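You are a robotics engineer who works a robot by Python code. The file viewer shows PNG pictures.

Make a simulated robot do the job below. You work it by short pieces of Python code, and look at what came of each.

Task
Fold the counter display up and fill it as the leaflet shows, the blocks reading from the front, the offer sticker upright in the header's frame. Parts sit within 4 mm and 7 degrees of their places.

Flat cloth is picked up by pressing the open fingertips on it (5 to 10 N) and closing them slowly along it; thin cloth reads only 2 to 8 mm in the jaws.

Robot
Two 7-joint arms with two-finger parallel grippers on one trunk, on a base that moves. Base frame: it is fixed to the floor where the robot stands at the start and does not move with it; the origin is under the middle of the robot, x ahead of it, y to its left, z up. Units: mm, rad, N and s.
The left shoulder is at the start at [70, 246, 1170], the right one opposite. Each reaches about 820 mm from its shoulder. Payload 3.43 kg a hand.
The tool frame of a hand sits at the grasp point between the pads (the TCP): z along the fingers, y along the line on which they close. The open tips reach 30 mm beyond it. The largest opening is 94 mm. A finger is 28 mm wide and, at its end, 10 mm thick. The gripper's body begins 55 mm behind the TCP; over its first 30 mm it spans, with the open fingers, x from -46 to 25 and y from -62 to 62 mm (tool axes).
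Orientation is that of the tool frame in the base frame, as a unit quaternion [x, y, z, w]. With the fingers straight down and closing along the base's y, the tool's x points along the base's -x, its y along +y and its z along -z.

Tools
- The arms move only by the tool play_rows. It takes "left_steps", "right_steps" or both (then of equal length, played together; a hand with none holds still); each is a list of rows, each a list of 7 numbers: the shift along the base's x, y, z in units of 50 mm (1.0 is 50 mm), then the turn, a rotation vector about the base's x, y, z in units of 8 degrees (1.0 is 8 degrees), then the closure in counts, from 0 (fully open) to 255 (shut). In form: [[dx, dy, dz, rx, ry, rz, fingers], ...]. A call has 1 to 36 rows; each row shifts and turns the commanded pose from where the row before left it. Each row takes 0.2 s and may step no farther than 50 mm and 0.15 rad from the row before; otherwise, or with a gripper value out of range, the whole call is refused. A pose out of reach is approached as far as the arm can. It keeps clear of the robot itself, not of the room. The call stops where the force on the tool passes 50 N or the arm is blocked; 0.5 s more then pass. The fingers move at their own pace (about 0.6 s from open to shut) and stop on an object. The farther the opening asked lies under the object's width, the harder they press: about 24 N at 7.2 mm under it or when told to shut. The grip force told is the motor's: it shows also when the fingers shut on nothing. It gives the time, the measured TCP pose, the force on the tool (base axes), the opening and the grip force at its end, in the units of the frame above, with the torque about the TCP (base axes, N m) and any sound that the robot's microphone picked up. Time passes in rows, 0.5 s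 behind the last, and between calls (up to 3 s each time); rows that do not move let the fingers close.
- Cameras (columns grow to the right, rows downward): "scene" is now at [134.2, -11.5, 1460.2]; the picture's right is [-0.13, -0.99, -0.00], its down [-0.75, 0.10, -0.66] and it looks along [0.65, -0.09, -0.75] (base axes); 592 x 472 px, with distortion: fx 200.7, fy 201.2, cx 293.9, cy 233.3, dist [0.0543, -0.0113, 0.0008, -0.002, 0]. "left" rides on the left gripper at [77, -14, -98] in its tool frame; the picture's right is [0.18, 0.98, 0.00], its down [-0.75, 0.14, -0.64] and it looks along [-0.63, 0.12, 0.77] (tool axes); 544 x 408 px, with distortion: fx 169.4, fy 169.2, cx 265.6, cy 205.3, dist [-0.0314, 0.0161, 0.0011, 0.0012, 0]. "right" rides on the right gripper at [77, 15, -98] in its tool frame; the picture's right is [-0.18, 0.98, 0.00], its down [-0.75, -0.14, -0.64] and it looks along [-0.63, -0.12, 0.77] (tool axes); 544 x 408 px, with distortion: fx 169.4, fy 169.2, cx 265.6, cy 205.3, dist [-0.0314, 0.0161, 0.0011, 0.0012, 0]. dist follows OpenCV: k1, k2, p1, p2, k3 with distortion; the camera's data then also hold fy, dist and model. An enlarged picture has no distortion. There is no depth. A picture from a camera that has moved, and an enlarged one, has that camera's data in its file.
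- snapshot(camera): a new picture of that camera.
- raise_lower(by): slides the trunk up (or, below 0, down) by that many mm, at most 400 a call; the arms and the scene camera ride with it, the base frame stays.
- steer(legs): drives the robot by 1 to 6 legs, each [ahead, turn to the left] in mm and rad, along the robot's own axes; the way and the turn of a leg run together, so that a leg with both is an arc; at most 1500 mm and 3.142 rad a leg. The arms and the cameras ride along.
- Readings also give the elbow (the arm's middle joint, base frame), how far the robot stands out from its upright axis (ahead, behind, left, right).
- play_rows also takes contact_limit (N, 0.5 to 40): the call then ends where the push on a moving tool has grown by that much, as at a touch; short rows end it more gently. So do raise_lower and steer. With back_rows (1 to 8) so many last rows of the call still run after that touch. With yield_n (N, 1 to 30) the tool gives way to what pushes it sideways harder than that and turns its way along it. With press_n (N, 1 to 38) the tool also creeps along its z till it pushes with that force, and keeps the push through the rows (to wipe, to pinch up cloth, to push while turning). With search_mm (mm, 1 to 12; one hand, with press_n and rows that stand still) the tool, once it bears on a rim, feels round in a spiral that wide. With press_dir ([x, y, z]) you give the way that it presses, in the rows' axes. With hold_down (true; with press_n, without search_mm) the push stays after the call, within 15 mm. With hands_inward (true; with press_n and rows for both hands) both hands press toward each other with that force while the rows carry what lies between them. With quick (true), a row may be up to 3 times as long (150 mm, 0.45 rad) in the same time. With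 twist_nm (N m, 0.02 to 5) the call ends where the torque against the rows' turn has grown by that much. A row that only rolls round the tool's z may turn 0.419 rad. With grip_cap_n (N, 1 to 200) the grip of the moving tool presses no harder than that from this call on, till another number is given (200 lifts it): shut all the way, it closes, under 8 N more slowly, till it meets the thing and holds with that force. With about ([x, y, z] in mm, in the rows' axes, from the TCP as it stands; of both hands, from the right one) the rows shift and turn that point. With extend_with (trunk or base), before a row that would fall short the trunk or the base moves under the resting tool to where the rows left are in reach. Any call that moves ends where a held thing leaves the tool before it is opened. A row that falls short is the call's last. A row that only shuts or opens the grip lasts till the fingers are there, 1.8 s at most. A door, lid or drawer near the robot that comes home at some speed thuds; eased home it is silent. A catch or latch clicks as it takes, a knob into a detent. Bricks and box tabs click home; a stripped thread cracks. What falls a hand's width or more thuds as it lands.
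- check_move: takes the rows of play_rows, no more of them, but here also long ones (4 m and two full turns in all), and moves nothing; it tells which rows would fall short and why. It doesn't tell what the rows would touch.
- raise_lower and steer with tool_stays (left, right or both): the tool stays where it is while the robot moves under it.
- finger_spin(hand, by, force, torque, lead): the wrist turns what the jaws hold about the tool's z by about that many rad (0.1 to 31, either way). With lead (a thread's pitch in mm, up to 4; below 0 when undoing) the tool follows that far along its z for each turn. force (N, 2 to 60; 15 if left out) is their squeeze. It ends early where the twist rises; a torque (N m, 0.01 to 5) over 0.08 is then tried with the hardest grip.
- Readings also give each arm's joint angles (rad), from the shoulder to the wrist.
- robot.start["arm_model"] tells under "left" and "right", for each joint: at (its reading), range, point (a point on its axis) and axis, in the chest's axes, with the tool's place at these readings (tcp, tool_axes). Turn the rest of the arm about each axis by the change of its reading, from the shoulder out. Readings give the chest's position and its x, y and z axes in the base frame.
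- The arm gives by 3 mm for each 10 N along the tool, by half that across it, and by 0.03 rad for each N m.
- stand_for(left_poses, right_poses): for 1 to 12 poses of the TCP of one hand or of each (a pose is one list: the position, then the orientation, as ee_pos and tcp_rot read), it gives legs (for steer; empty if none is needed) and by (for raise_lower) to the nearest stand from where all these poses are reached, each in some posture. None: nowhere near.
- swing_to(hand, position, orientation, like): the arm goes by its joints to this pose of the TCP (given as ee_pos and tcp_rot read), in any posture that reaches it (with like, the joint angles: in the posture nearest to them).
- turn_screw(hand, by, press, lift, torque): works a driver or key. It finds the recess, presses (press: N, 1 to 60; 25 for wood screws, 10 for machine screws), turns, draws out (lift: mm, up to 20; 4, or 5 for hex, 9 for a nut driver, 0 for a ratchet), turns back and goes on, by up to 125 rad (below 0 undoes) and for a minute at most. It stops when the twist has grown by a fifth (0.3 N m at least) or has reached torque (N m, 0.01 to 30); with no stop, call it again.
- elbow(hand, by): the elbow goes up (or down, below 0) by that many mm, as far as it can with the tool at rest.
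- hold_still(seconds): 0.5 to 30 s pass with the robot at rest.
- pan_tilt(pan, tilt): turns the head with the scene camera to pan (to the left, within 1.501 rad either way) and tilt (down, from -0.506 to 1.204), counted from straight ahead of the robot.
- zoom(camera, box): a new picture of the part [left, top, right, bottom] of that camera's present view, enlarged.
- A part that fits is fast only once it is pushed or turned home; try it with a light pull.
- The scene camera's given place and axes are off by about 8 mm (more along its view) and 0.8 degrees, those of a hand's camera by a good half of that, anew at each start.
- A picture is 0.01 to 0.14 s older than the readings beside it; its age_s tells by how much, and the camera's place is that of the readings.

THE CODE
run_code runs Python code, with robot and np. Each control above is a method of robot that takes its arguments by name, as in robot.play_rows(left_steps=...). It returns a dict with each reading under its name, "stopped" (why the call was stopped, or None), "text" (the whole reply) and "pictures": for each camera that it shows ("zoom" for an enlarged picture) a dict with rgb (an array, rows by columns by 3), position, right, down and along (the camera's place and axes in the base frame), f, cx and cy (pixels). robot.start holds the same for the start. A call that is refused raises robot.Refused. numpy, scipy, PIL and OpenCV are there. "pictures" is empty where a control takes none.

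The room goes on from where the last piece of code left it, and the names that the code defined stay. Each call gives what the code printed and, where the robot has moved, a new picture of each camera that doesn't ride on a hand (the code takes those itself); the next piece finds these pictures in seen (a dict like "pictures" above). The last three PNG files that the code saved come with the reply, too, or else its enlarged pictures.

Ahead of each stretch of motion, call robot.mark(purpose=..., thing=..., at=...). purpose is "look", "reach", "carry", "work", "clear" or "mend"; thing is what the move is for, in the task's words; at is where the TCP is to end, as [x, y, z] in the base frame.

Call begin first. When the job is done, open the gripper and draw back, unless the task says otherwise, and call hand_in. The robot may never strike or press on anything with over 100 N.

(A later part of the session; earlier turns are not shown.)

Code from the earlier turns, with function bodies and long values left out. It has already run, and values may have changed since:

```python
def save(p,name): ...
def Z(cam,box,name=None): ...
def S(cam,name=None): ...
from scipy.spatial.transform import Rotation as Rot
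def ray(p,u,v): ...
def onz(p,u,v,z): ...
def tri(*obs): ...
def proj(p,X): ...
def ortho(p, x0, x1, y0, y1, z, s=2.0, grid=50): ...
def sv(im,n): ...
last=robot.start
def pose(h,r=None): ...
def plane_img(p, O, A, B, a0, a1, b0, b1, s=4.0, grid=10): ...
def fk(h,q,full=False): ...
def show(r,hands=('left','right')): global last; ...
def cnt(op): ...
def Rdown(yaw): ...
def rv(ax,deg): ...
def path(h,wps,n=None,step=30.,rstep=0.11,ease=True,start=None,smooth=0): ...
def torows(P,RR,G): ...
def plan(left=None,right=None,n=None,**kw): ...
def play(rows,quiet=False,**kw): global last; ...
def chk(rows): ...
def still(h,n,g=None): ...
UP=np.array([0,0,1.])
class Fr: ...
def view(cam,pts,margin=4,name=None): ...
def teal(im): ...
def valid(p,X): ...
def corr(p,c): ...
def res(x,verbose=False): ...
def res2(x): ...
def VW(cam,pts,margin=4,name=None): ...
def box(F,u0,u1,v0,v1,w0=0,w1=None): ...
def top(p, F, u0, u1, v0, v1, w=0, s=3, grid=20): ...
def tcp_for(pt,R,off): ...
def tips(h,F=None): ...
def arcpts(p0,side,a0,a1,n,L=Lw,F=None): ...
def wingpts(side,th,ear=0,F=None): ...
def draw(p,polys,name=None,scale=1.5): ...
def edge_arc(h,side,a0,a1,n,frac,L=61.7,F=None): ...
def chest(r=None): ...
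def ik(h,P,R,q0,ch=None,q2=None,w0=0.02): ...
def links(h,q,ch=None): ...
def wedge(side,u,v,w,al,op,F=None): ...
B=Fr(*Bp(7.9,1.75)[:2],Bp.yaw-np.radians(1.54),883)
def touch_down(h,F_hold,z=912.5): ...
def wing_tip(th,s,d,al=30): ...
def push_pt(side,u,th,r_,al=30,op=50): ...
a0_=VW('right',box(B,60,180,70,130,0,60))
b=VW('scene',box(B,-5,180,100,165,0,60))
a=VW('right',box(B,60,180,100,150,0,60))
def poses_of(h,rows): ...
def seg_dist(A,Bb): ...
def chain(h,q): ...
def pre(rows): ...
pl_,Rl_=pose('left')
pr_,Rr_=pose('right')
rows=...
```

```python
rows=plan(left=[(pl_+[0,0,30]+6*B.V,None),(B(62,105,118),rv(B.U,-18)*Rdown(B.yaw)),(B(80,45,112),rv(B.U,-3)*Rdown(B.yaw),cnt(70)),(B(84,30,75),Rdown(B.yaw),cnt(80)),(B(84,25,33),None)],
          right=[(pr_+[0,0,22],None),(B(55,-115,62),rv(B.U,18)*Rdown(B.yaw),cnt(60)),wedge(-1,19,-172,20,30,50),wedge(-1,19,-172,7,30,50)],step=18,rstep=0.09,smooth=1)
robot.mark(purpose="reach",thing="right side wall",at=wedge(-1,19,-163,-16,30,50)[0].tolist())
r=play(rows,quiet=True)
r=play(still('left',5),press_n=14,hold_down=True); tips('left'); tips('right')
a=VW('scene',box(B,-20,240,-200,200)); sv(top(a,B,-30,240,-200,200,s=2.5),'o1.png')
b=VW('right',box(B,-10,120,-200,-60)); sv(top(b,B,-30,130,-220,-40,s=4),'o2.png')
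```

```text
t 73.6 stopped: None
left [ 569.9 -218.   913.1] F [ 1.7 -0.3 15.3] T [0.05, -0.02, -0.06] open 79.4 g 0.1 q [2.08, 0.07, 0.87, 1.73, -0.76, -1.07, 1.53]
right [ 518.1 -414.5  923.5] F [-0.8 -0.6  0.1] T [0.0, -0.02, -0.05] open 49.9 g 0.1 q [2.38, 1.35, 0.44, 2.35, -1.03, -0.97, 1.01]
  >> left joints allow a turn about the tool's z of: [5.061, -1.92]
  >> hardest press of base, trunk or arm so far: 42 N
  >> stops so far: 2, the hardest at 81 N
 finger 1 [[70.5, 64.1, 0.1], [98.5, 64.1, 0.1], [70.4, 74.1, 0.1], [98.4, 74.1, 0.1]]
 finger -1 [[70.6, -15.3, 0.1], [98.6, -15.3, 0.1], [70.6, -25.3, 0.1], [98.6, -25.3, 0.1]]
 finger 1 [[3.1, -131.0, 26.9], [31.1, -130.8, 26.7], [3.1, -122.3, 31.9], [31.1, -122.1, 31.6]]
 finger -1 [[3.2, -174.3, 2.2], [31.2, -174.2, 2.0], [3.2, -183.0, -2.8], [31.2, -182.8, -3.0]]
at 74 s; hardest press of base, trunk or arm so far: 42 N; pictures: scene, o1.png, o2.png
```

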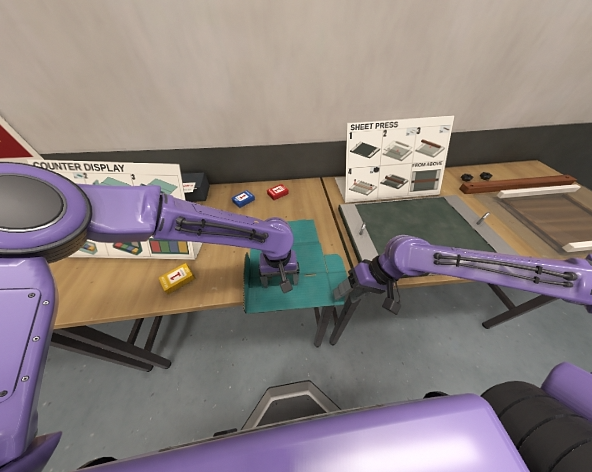

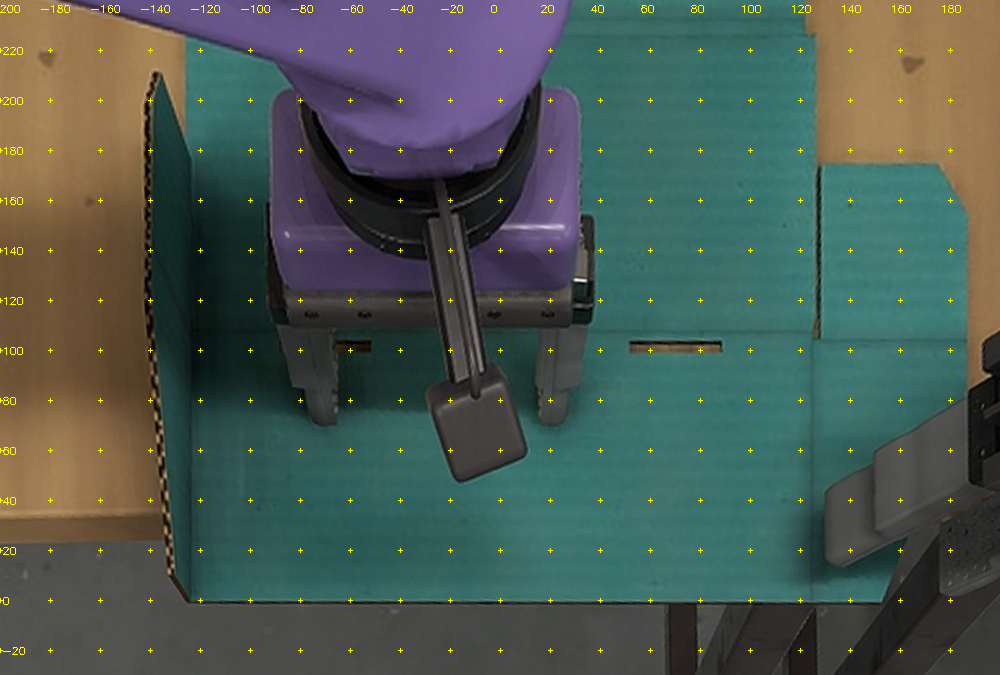

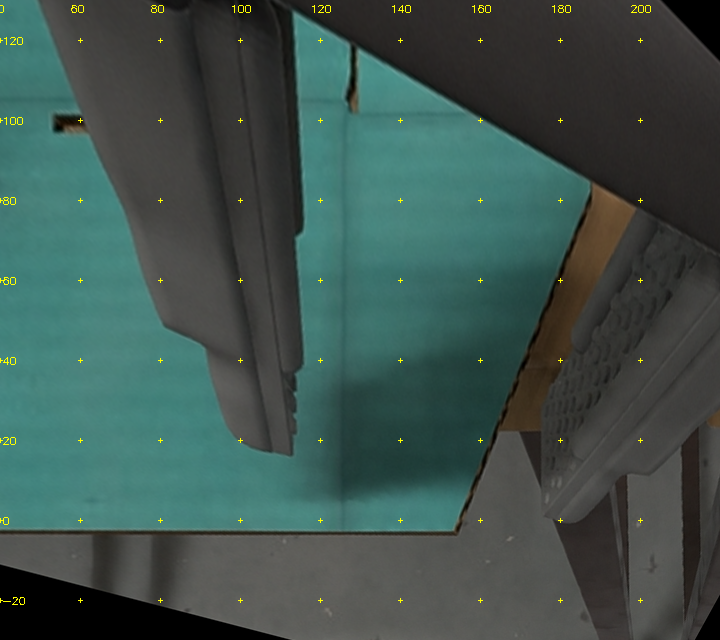

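```python
def mw(side,u,th,s,d): v,w=wing_tip(th,s,d); return wedge(side,u,side*v,w,30,50)
wps=[wedge(-1,17,-171,-8,30,50),wedge(-1,17,-165,-16,30,50)]+[mw(-1,17,th,40,15-6*min(th,40)/40) for th in range(0,61,6)]
wps+=[push_pt(-1,17+29*min(1,(th-60)/36),th,31+6*min(1,(th-60)/36)) for th in (66,72,78,84,90,96,102,108,114,120,126,130)]
rows=plan(right=wps,step=6.5); pre(rows)
robot.mark(purpose="work",thing="fold the right side wall up",at=wps[-1][0].tolist())
r=play(rows,contact_limit=16); tips('right')
a=VW('left',box(B,60,180,-130,-70,0,60)); draw(a,[wingpts(-1,t) for t in(125,130,135)],'o1.png')
b=VW('scene',box(B,-5,180,-140,-70,0,60)); draw(b,[wingpts(-1,t) for t in(125,130,135)],'o2.png');
```

```text
right qend [ 2.26  0.99  0.65  2.27 -0.94 -0.76  1.1 ] q2min 0.99 err 0.0 elbow [ 416. -707. 1261.]
min arm-arm axis distance 162 rows 23
CHECK: every row is in reach
t 79.3 stopped: None
left [ 569.9 -218.   913.1] F [ 1.9 -0.5 14.1] T [0.0, -0.02, 0.01] open 79.4 g 0.1 q [2.09, 0.07, 0.87, 1.73, -0.75, -1.08, 1.53]
right [ 540.7 -340.6  951.4] F [-1.8 -1.   2.6] T [-0.09, 0.07, 0.0] open 50.3 g 0.8 q [2.28, 0.98, 0.64, 2.28, -0.92, -0.76, 1.11]
  >> right joints allow a turn about the tool's z of: [3.665, -4.363]
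  >> hardest press of base, trunk or arm so far: 42 N
  >> stops so far: 2, the hardest at 81 N
 finger 1 [[32.0, -58.8, 54.8], [60.0, -58.9, 54.8], [32.0, -50.1, 59.7], [60.0, -50.2, 59.8]]
 finger -1 [[31.8, -102.5, 29.9], [59.8, -102.6, 29.9], [31.8, -111.2, 24.9], [59.8, -111.3, 24.9]]
at 79 s; hardest press of base, trunk or arm so far: 42 N; pictures: scene, o1.png, o2.png
```

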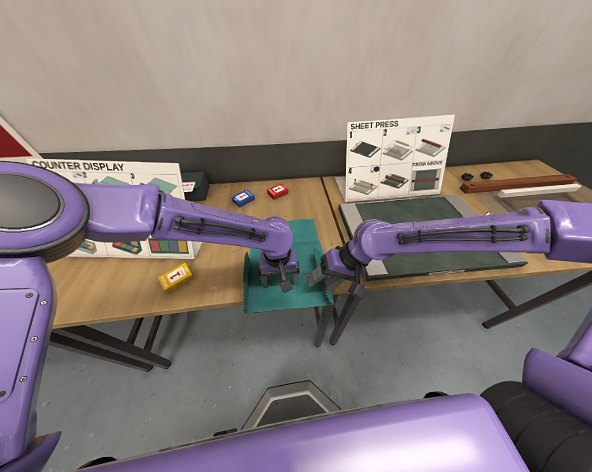

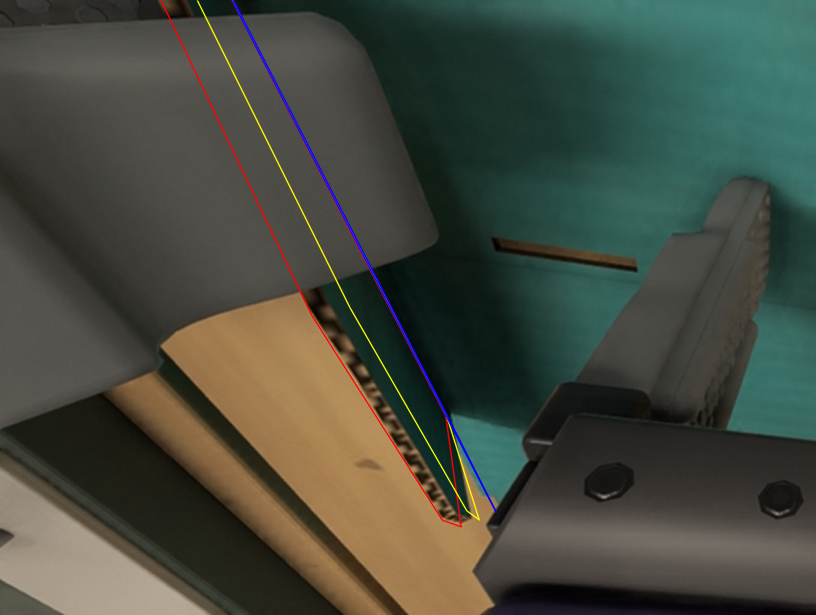

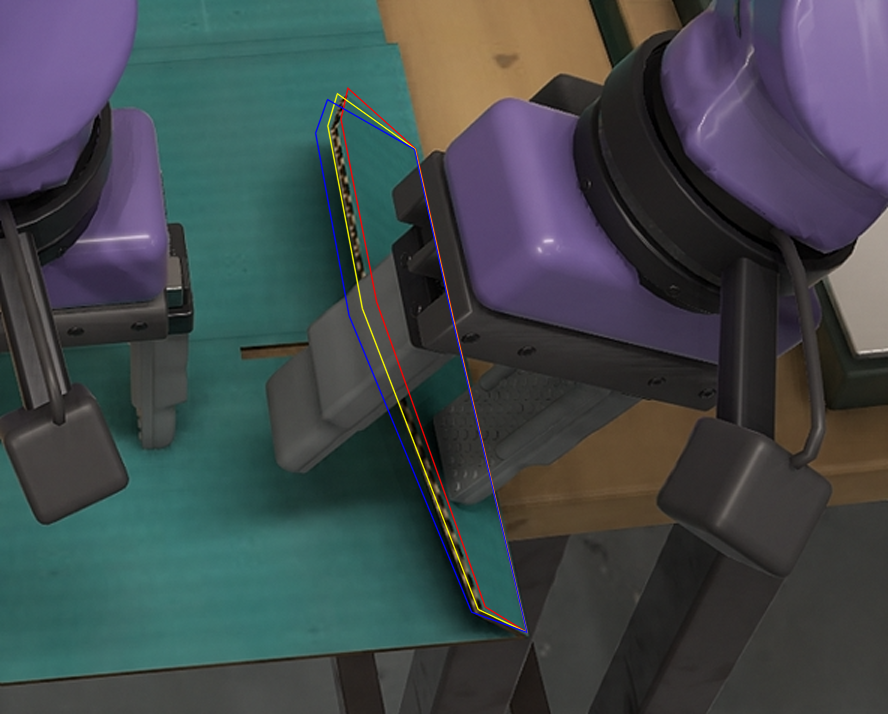

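```python
def ear_pose(side,eps,op,rho=48,w=12,F=None,hu=105.5,hv=126):
    F=F or B; e=np.radians(eps); D=np.array([np.cos(e),np.sin(e)]); N=np.array([np.sin(e),-np.cos(e)])
    th=12 if eps<90 else 10
    cs=np.array([(-14,-1.3),(-14,th),(14,-1.3),(14,th)]); ref=np.array([-14,5.])
    q=rho*D+2.5*N-ref; q=q+N*(2.5-np.min((q+cs)@N))   # pad-face centre (u, inward)
    return (F(hu+q[0],side*(hv-q[1]+op/2),w+30),Rdown(F.yaw),cnt(op))
p,R=pose('right')
robot.mark(purpose="work",thing="fold the right side wall up",at=(p+1.6*B.V-[0,0,1.3]).tolist())
r=play(plan(right=[(p+1.6*B.V-[0,0,1.3],None)],n=1),quiet=True); tips('right')
st=ear_pose(-1,0,45); st=(st[0]-12*B.V,st[1],st[2]); print(B.inv(st[0]))
robot.mark(purpose="reach",thing="right ear",at=st[0].tolist())
wps=[push_pt(-1,46,th,r_) for th,r_ in((118,38),(100,40),(88,41),(78,43))]+[(B(85,-165,100),rv(B.U,17)*Rdown(B.yaw)),(st[0]+[0,0,52]-12*B.U,st[1],st[2]),st]
rows=plan(right=wps,step=13,rstep=0.08,smooth=1); pre(rows)
r=play(rows); tips('right')
a=VW('left',box(B,60,180,-140,-110,0,60)); draw(a,[wingpts(-1,t) for t in(85,90,95)],'o1.png')
b=VW('scene',box(B,-5,180,-150,-100,0,60)); draw(b,[wingpts(-1,t) for t in(85,90,95)],'o2.png');
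```

```text
finger 1 [[32.1, -57.4, 52.1], [60.1, -57.6, 52.1], [32.1, -48.7, 57.1], [60.1, -48.9, 57.1]]
 finger -1 [[31.9, -101.2, 27.1], [59.9, -101.3, 27.2], [31.9, -109.9, 22.2], [59.9, -110.0, 22.2]]
[ 167.5 -175.    42. ]
right qend [ 2.18  0.61  0.62  1.77 -0.8  -1.15  1.15] q2min 0.61 err 0.0 elbow [ 472. -619. 1290.]
min arm-arm axis distance 164 rows 19
CHECK: every row is in reach
t 84.9 stopped: None
left [ 569.9 -217.9  913.1] F [ 1.2  0.  13.9] T [0.05, -0.07, -0.05] open 79.5 g 0.1 q [2.08, 0.07, 0.86, 1.73, -0.76, -1.07, 1.53]
right [ 670.7 -408.7  923. ] F [-0.2  0.8  0.3] T [0.0, 0.02, 0.0] open 45.2 g 0.0 q [2.16, 0.62, 0.64, 1.78, -0.82, -1.15, 1.15]
  >> right joints allow a turn about the tool's z of: [2.967, -4.363]
  >> hardest press of base, trunk or arm so far: 42 N
  >> stops so far: 2, the hardest at 81 N
 finger 1 [[156.1, -150.8, 10.2], [184.1, -150.7, 10.2], [156.0, -140.8, 10.3], [184.0, -140.7, 10.3]]
 finger -1 [[156.1, -196.0, 9.8], [184.1, -195.9, 9.8], [156.2, -206.0, 9.7], [184.2, -205.9, 9.7]]
at 85 s; hardest press of base, trunk or arm so far: 42 N; pictures: scene, o1.png, o2.png
```

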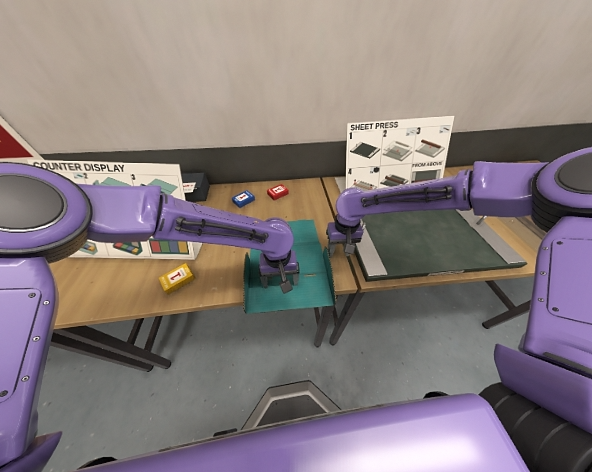

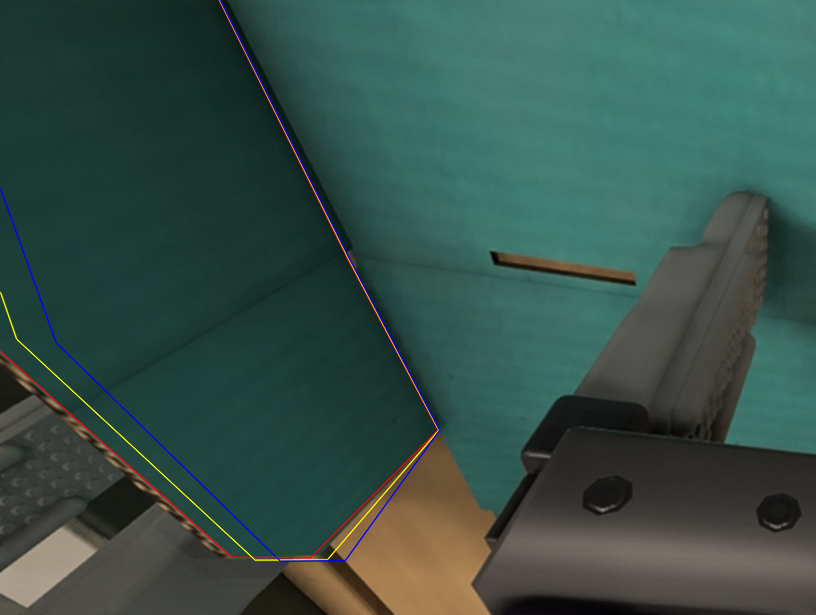

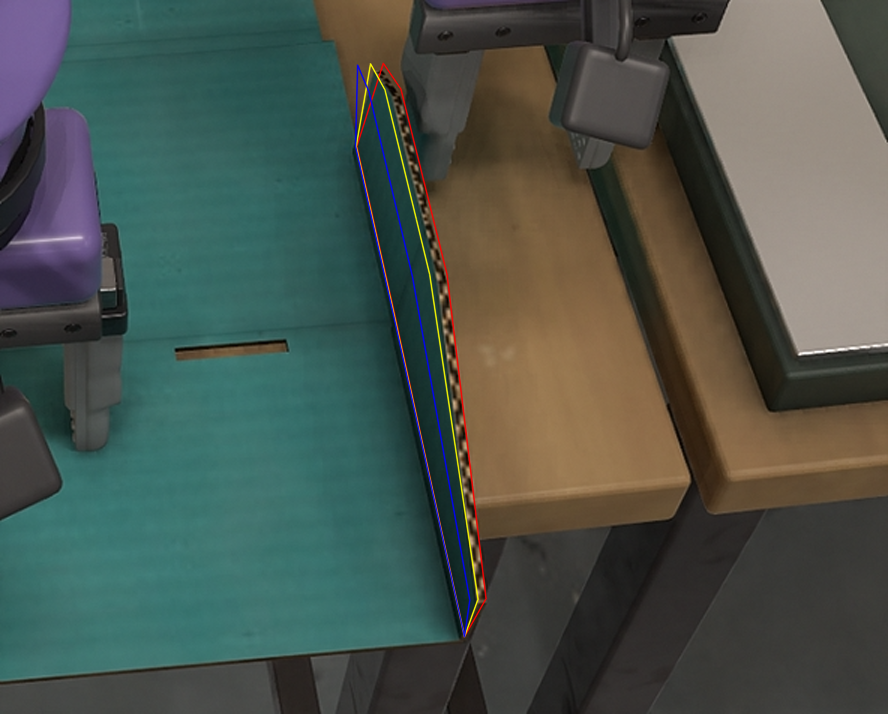

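```python
c=VW('right',box(B,20,180,-140,-110,0,60)); draw(c,[wingpts(-1,t) for t in(85,90,95)],'o1.png')
im=[plane_img(p_,B(0,0,60),-B.V,B.U,110,145,80,180,s=8,grid=5) for p_ in(a,b,c)]
sv(np.hstack(im),'o2.png')
im=[plane_img(p_,B(0,0,0),-B.V,B.U,110,145,80,180,s=8,grid=5) for p_ in(a,b,c)]
sv(np.hstack(im),'o3.png'); print([B.inv(p_['position']) for p_ in(a,b,c)])
```

```text
[array([  4.02,   7.  , 131.32]), array([-218.06,    6.07,  570.64]), array([  88.8 , -155.44,  140.92])]
at 85 s; hardest press of base, trunk or arm so far: 42 N; pictures: o1.png, o2.png, o3.png
```

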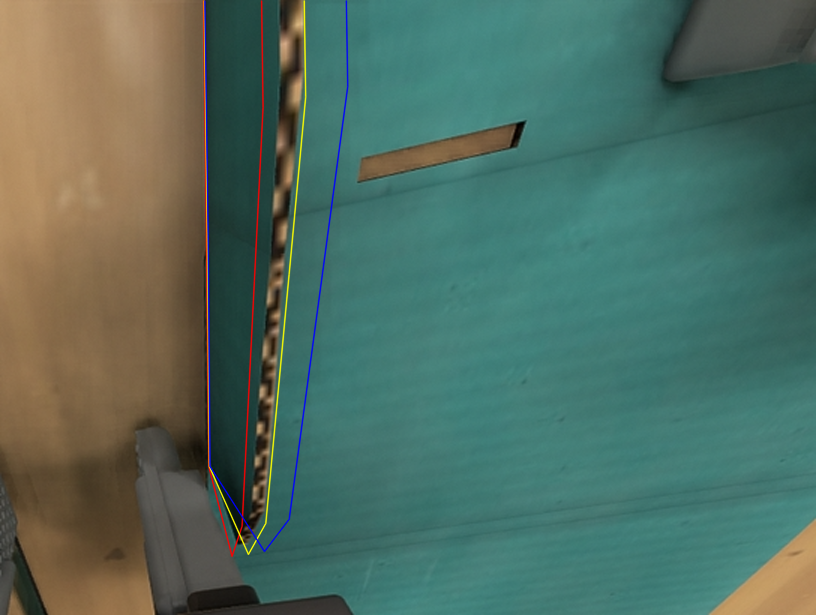

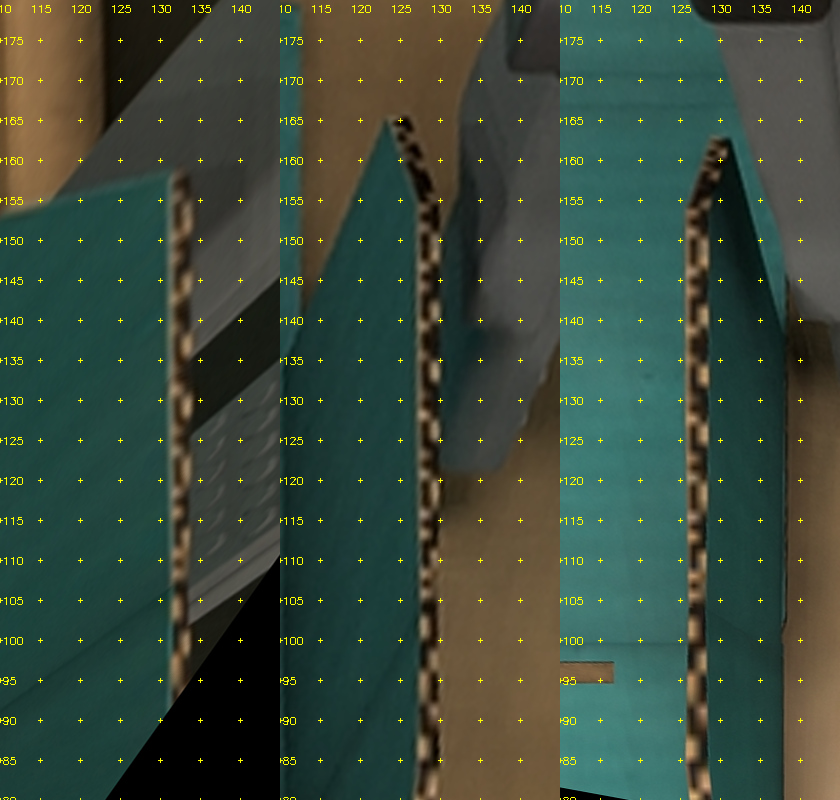

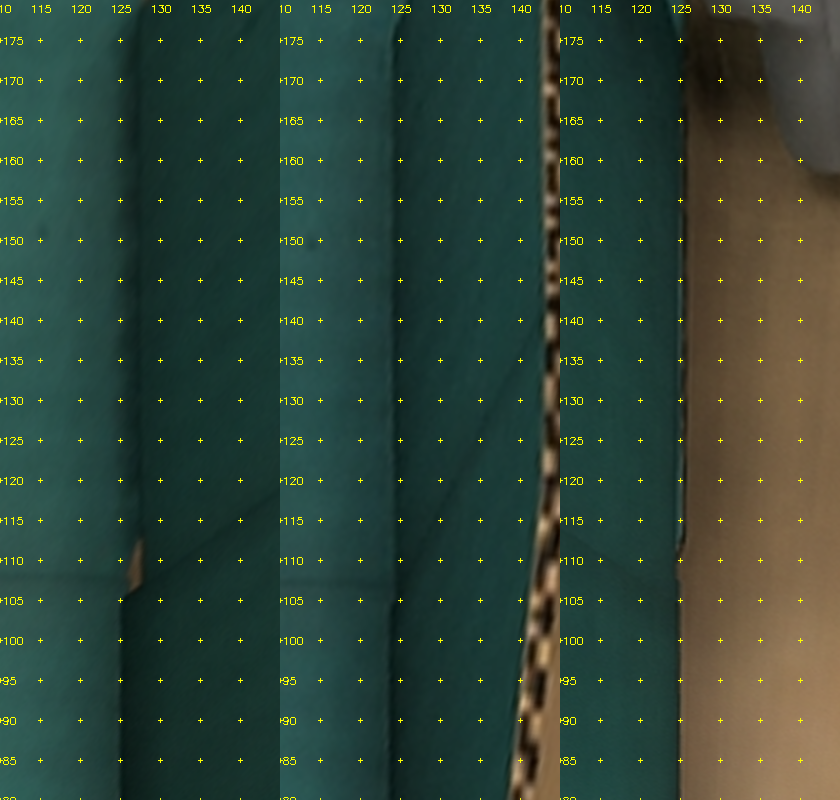

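```python
wps=[ear_pose(-1,e,45+33*min(1,e/50)) for e in list(range(0,121,10))+[126,131]]
rows=plan(right=wps,step=8); pre(rows)
robot.mark(purpose="work",thing="fold the right ear in",at=wps[-1][0].tolist())
r=play(rows); tips('right')
def wingpts(side,th,ear=0,F=None,off=1.4):
    F=F or B; t=np.radians(th); e=np.radians(ear)
    A=side*F.V*np.cos(t)+UP*np.sin(t); Nn=-side*F.V*np.sin(t)+UP*np.cos(t)
    O=F(0,side*125.4,-1.4); W=lambda u,s:O+u*F.U+s*A
    Ne=Nn*np.cos(e)-F.U*np.sin(e)
    E=lambda d,s:W(105.5,s)+d*(F.U*np.cos(e)+Nn*np.sin(e))+off*Ne
    return np.array([W(0,0)+off*Nn,W(0,27.5)+off*Nn,W(85,61.7)+off*Nn,W(105.5,61.7)+off*Nn,E(50,61.7),E(69,50),E(69,3),E(0,3)])
a=VW('left',box(B,50,120,-140,-60,0,60)); draw(a,[wingpts(-1,86,t) for t in(110,120,130)],'o1.png')
c=VW('right',box(B,40,120,-140,-60,0,60)); draw(c,[wingpts(-1,86,t) for t in(110,120,130)],'o3.png')
b=VW('scene',box(B,-5,130,-150,-60,0,60)); draw(b,[wingpts(-1,86,t) for t in(110,120,130)],'o2.png');
```

```text
right qend [ 2.28  0.57  0.62  2.05 -0.9  -1.05  1.39] q2min 0.53 err 0.0 elbow [ 463. -609. 1314.]
min arm-arm axis distance 151 rows 16
CHECK: every row is in reach
t 88.6 stopped: None
left [ 569.  -215.9  914. ] F [-0.7  2.  14.4] T [0.02, 0.03, 0.01] open 79.3 g 0.0 q [2.08, 0.07, 0.86, 1.73, -0.75, -1.07, 1.52]
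right [ 588.  -371.4  925.7] F [-0.1 -0.5  0.1] T [-0.03, 0.01, -0.02] open 78.3 g 0.0 q [2.28, 0.56, 0.62, 2.06, -0.91, -1.05, 1.4]
  >> right joints allow a turn about the tool's z of: [2.793, -4.712]
  >> hardest press of base, trunk or arm so far: 42 N
  >> stops so far: 2, the hardest at 81 N
 finger 1 [[76.6, -90.9, 12.5], [104.6, -90.9, 12.5], [76.7, -80.9, 12.5], [104.7, -80.9, 12.5]]
 finger -1 [[76.5, -169.2, 12.9], [104.5, -169.2, 12.9], [76.4, -179.2, 12.9], [104.4, -179.2, 12.9]]
at 89 s; hardest press of base, trunk or arm so far: 42 N; pictures: scene, o1.png, o3.png, o2.png
```

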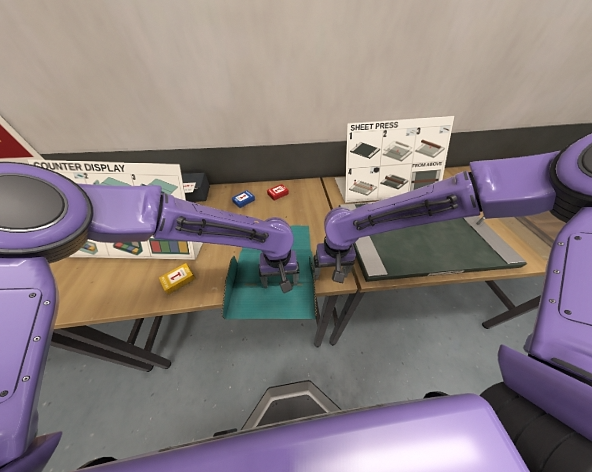

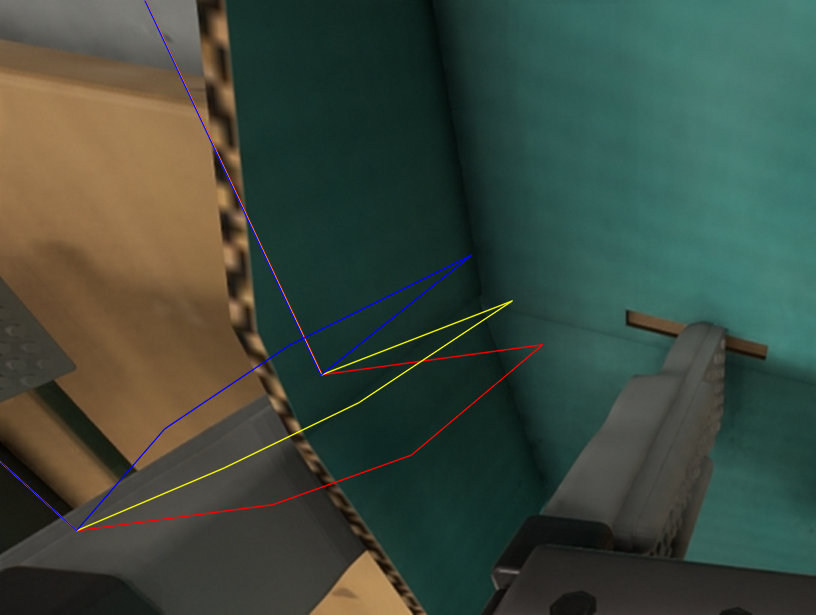

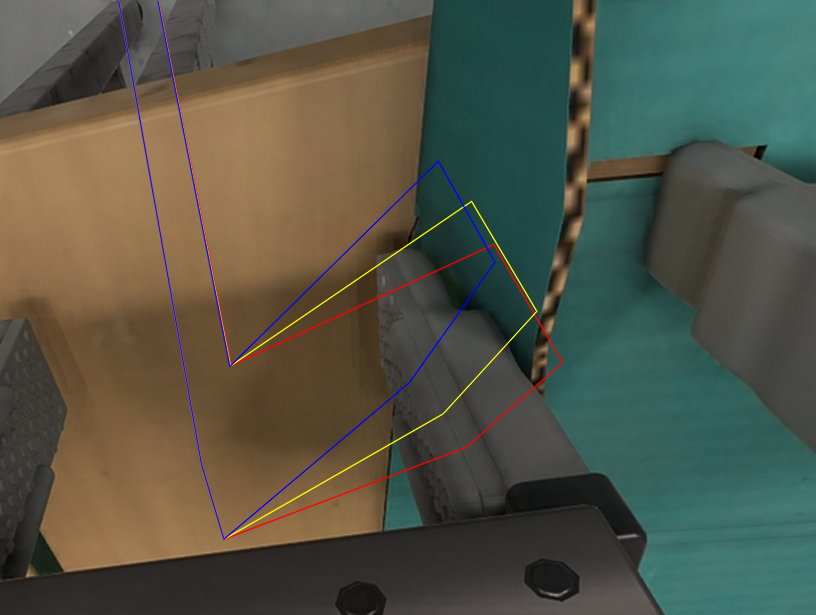

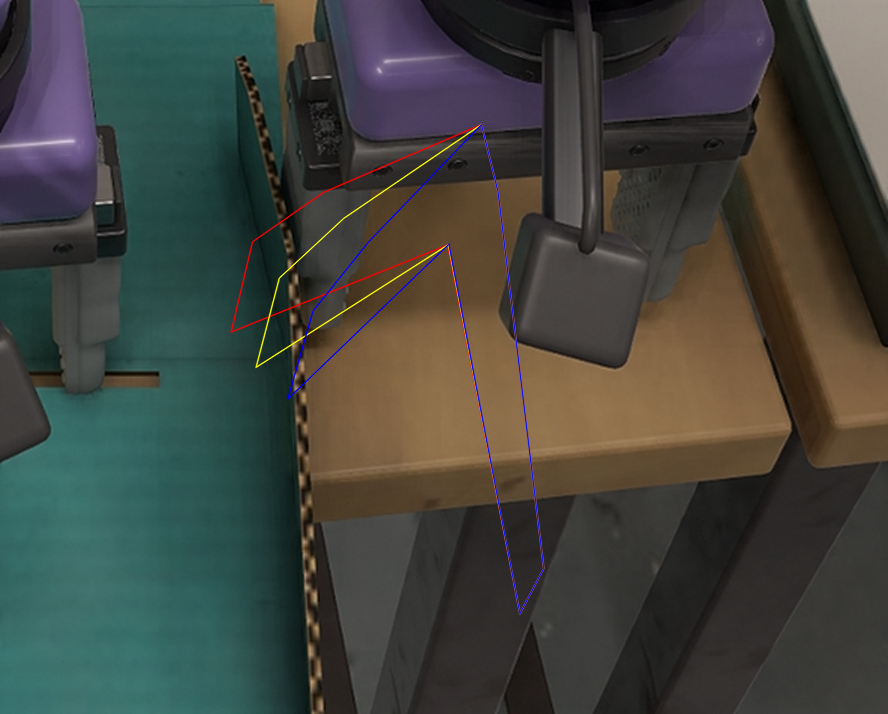

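```python
Bq=Fr(*B(-15,55)[:2],B.yaw-np.radians(6),883)
a=VW('scene',box(Bq,-30,370,-170,170)); sv(top(a,Bq,-40,380,-180,180,s=2.5),'o1.png')
Z('scene',[210,215,345,330],'z1.png'); tips('left',Bq)
```

```text
finger 1 [[83.0, 20.0, 1.0], [110.9, 23.0, 1.0], [82.0, 29.9, 1.0], [109.8, 32.9, 1.0]]
 finger -1 [[91.4, -58.9, 1.0], [119.3, -55.9, 1.0], [92.5, -68.8, 1.0], [120.4, -65.8, 1.0]]
at 89 s; hardest press of base, trunk or arm so far: 42 N; pictures: o1.png, z1.png
```

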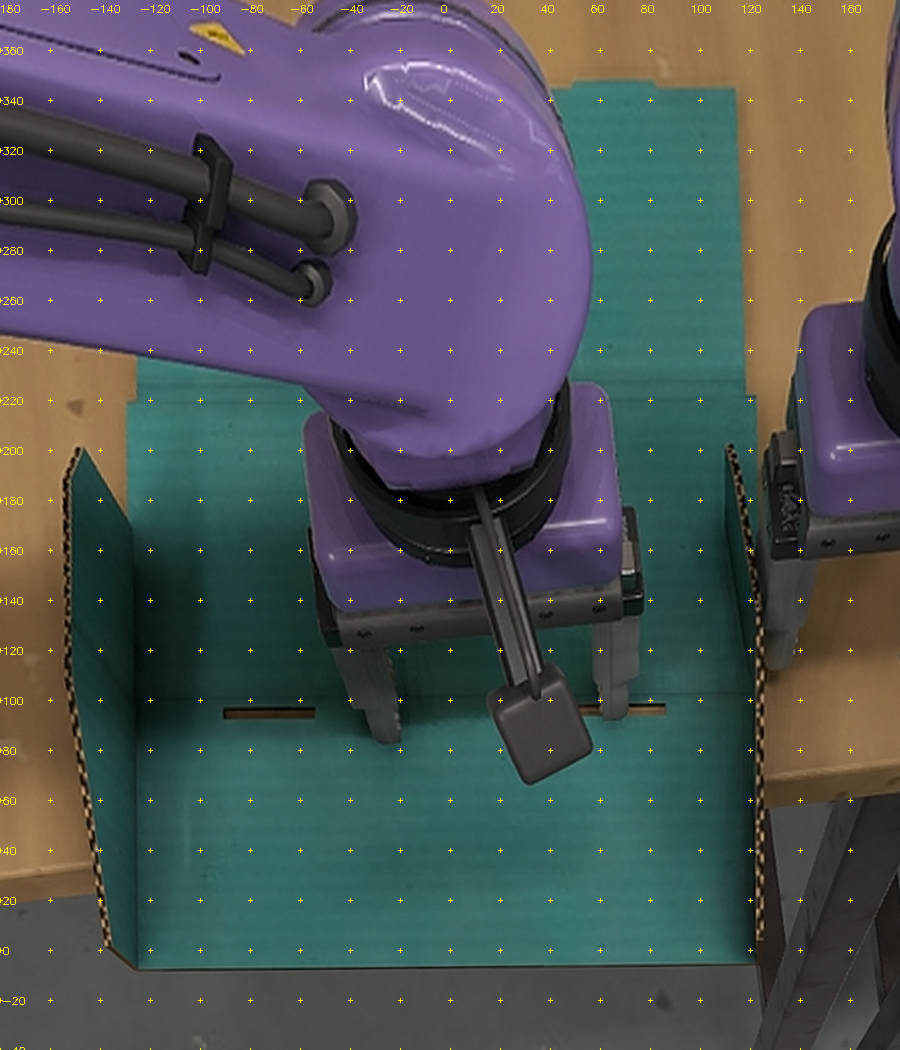

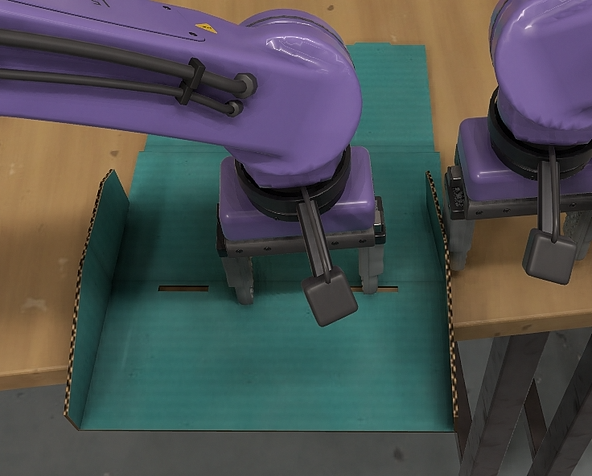

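```python
B=Fr(*Bq(-6,1.2)[:2],Bq.yaw+np.radians(0.45),883); print(B.O,np.degrees(B.yaw))
TIP=np.array([(sx*14,sy*10.5,30) for sx in(1,-1) for sy in(1,-1)],float)
def ear_pose2(side,eps,gap=0,rho=48,wlow=4.0,F=None,hu=105.5,hv=125.4):
    F=F or B; e=np.radians(eps); In=-side*F.V
    D=F.U*np.cos(e)+In*np.sin(e); N=F.U*np.sin(e)-In*np.cos(e)
    k=np.clip((eps-30)/60,0,1); lean_out=17*(1-k); lean_back=11*k
    R=rv(F.V,lean_back)*rv(F.U,-side*lean_out)*Rdown(F.yaw)
    cs=R.apply(TIP); H=F(hu,side*hv,0)
    wt=np.exp(-(cs@N)/3.); cref=(cs*wt[:,None]).sum(0)/wt.sum()
    rho_=rho+ (8 if eps<20 else 8*max(0,(50-eps)/30))
    P=H+rho_*D-(cref-[0,0,cref[2]]); P=P+N*(1.5+gap-np.min((P+cs-H)@N)); P[2]=F.O[2]+wlow-cs[:,2].min()
    return (P,R,255.)
for e in(0,5,10,20,40,60,90,110,131): print(e,B.inv(ear_pose2(-1,e)[0]),ear_pose2(-1,e)[1].apply([0,0,-1])@np.stack([B.U,B.V,UP],1))
pl_,Rl_=pose('left'); pr_,Rr_=pose('right')
st=ear_pose2(-1,0,gap=8)
rows=plan(left=[(pl_+[0,0,12],None),(B(88,45,47),Rdown(B.yaw),cnt(60)),(B(88,52,37),None)],
          right=[(pr_-22*B.V+[0,0,3],None,cnt(50)),(st[0]-14*B.V-20*B.U+[0,0,10],rv(B.U,-8)*st[1],255),st],step=12,rstep=0.06,smooth=1)
pre(rows)
```

```text
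[ 462.32 -193.92  883.  ] -1.0615762342840112
0 [ 161.5  -145.71   35.76] [ 0.   -0.29  0.96]
5 [ 166.88 -141.57   35.76] [ 0.   -0.29  0.96]
10 [ 170.43 -136.76   35.76] [ 0.   -0.29  0.96]
20 [ 171.67 -126.82   35.76] [ 0.   -0.29  0.96]
40 [ 160.14 -111.49   36.09] [ 0.03 -0.24  0.97]
60 [147.73 -98.88  36.42] [ 0.09 -0.15  0.98]
90 [126.47 -77.4   36.12] [0.19 0.   0.98]
110 [110.52 -70.83  36.12] [0.19 0.   0.98]
131 [ 94.7  -77.8   36.12] [0.19 0.   0.98]
left qend [ 2.16  0.3   0.8   1.94 -0.85 -1.05  1.39] q2min 0.08 err 0.0 elbow [ 411.   89. 1308.]
right qend [ 2.14  0.73  0.69  1.96 -0.89 -0.87  1.22] q2min 0.59 err 0.0 elbow [ 463. -648. 1273.]
min arm-arm axis distance 161 rows 10
CHECK: every row is in reach
at 89 s; hardest press of base, trunk or arm so far: 42 N; pictures: scene
```

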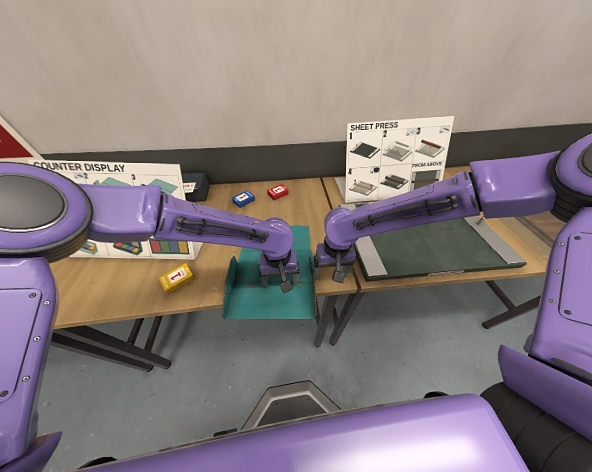

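```python
def ear_pose2(side,eps,gap=0,rho=49,wlow=4.0,F=None,hu=105.5,hv=125.4):
    F=F or B; e=np.radians(eps); In=-side*F.V
    D=F.U*np.cos(e)+In*np.sin(e); N=F.U*np.sin(e)-In*np.cos(e)
    k=np.clip((eps-30)/60,0,1); lean_out=17*(1-k); lean_back=11*k
    R=rv(F.V,lean_back)*rv(F.U,-side*lean_out)*Rdown(F.yaw)
    cs=R.apply(TIP); H=F(hu,side*hv,0)
    e2=np.radians(max(eps,25)); N2=F.U*np.sin(e2)-In*np.cos(e2)
    wt=np.exp(-(cs@N2)/3.); cref=(cs*wt[:,None]).sum(0)/wt.sum()
    P=H+rho*D-(cref-[0,0,cref[2]]); P=P+N*(1.5+gap-np.min((P+cs-H)@N)); P[2]=F.O[2]+wlow-cs[:,2].min()
    return (P,R,255.)
st=ear_pose2(-1,0,gap=8)
rows=plan(left=[(pl_+[0,0,12],None),(B(88,45,47),Rdown(B.yaw),cnt(60)),(B(88,52,37),None)],
          right=[(pr_-22*B.V+[0,0,3],None,cnt(50)),(st[0]-14*B.V-20*B.U+[0,0,10],rv(B.U,-8)*st[1],255),st],step=12,rstep=0.06,smooth=1)
robot.mark(purpose="mend",thing="right ear",at=st[0].tolist())
r=play(rows,quiet=True)
r=play(still('left',5),press_n=18,hold_down=True); tips('left'); tips('right')
a=VW('scene',box(B,-30,240,-170,170)); sv(top(a,B,-20,240,-180,180,s=2.5),'o1.png')
c=VW('right',box(B,80,180,-140,-110,0,60)); draw(c,[wingpts(-1,t) for t in(85,90,95)],'o2.png');
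```

```text
t 93.2 stopped: None
left [ 551.6 -143.5  912. ] F [ 0.8  2.5 18.4] T [0.15, -0.02, -0.03] open 60.5 g 0.8 q [2.15, 0.28, 0.78, 1.94, -0.88, -1.02, 1.39]
right [ 626.6 -350.6  919.2] F [ 0.1 -0.2 -0.6] T [-0.03, 0.0, -0.01] open 0.2 g 18.9 q [2.13, 0.73, 0.7, 1.94, -0.88, -0.88, 1.2]
  >> left joints allow a turn about the tool's z of: [4.712, -2.443]
  >> hardest press of base, trunk or arm so far: 42 N
  >> stops so far: 2, the hardest at 81 N
 finger 1 [[74.6, 82.4, -1.1], [102.6, 82.3, -0.9], [74.6, 92.4, -1.1], [102.6, 92.3, -0.9]]
 finger -1 [[74.3, 21.9, -1.1], [102.3, 21.8, -0.9], [74.3, 11.9, -1.1], [102.3, 11.8, -0.9]]
 finger 1 [[153.1, -144.8, 7.5], [181.1, -144.8, 7.5], [153.1, -135.3, 10.4], [181.1, -135.2, 10.4]]
 finger -1 [[153.1, -145.0, 7.5], [181.1, -144.9, 7.5], [153.1, -154.6, 4.6], [181.1, -154.5, 4.6]]
at 93 s; hardest press of base, trunk or arm so far: 42 N; pictures: scene, o1.png, o2.png
```

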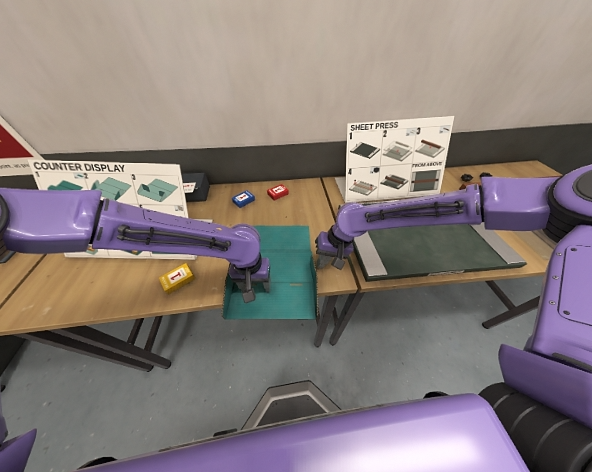

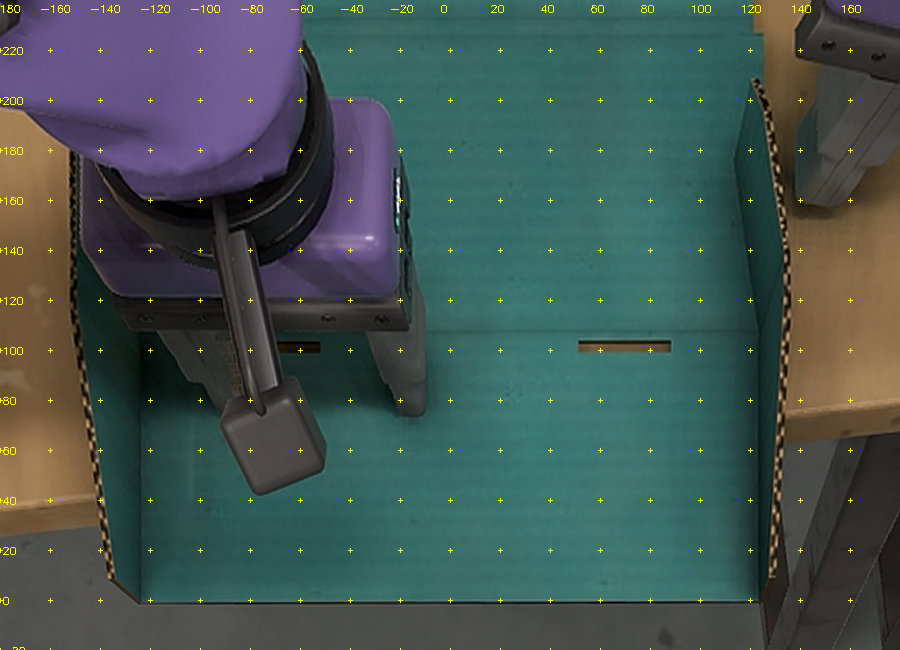

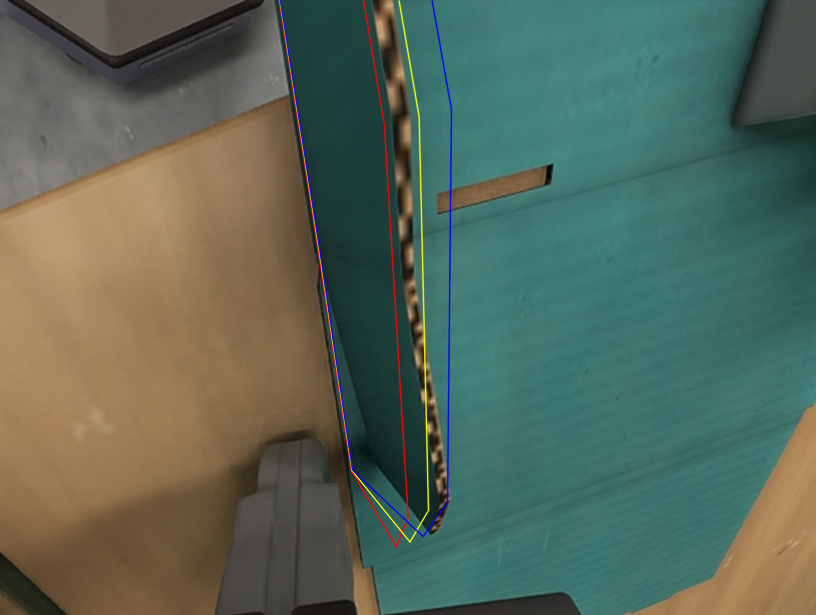

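```python
wps=[ear_pose2(-1,e) for e in list(range(0,121,10))+[126,131]]
rows=plan(right=wps,step=6,rstep=0.05); pre(rows)
robot.mark(purpose="work",thing="fold the right ear in",at=wps[-1][0].tolist())
r=play(rows,contact_limit=5); tips('right')
a=VW('left',box(B,50,180,-140,-50,0,60)); draw(a,[wingpts(-1,87,t) for t in(110,120,130)],'o1.png')
c=VW('right',box(B,40,160,-140,-50,0,60)); draw(c,[wingpts(-1,87,t) for t in(110,120,130)],'o3.png')
b=VW('scene',box(B,-5,180,-150,-50,0,60)); draw(b,[wingpts(-1,87,t) for t in(110,120,130)],'o2.png');
```

```text
right qend [ 2.12  0.3   0.78  1.86 -0.59 -1.13  1.5 ] q2min 0.28 err 0.0 elbow [ 497. -529. 1302.]
min arm-arm axis distance 125 rows 24
CHECK: every row is in reach
t 99.5 stopped: None
left [ 551.6 -143.6  912. ] F [ 0.5  2.  16.5] T [0.16, -0.03, 0.0] open 60.5 g 0.2 q [2.15, 0.28, 0.78, 1.94, -0.88, -1.02, 1.39]
right [ 555.8 -271.5  919.2] F [0.2 0.7 0.2] T [-0.01, -0.02, 0.01] open 0.2 g 19.2 q [2.13, 0.3, 0.78, 1.86, -0.58, -1.13, 1.5]
  >> right joints allow a turn about the tool's z of: [2.269, -5.585]
  >> hardest press of base, trunk or arm so far: 42 N
  >> stops so far: 2, the hardest at 81 N
 finger 1 [[75.5, -75.6, 9.4], [103.0, -75.6, 4.1], [75.5, -65.6, 9.4], [103.0, -65.6, 4.1]]
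 finger -1 [[75.5, -75.8, 9.4], [103.0, -75.8, 4.1], [75.5, -85.8, 9.3], [103.0, -85.8, 4.0]]
at 100 s; hardest press of base, trunk or arm so far: 42 N; pictures: scene, o1.png, o3.png, o2.png
```

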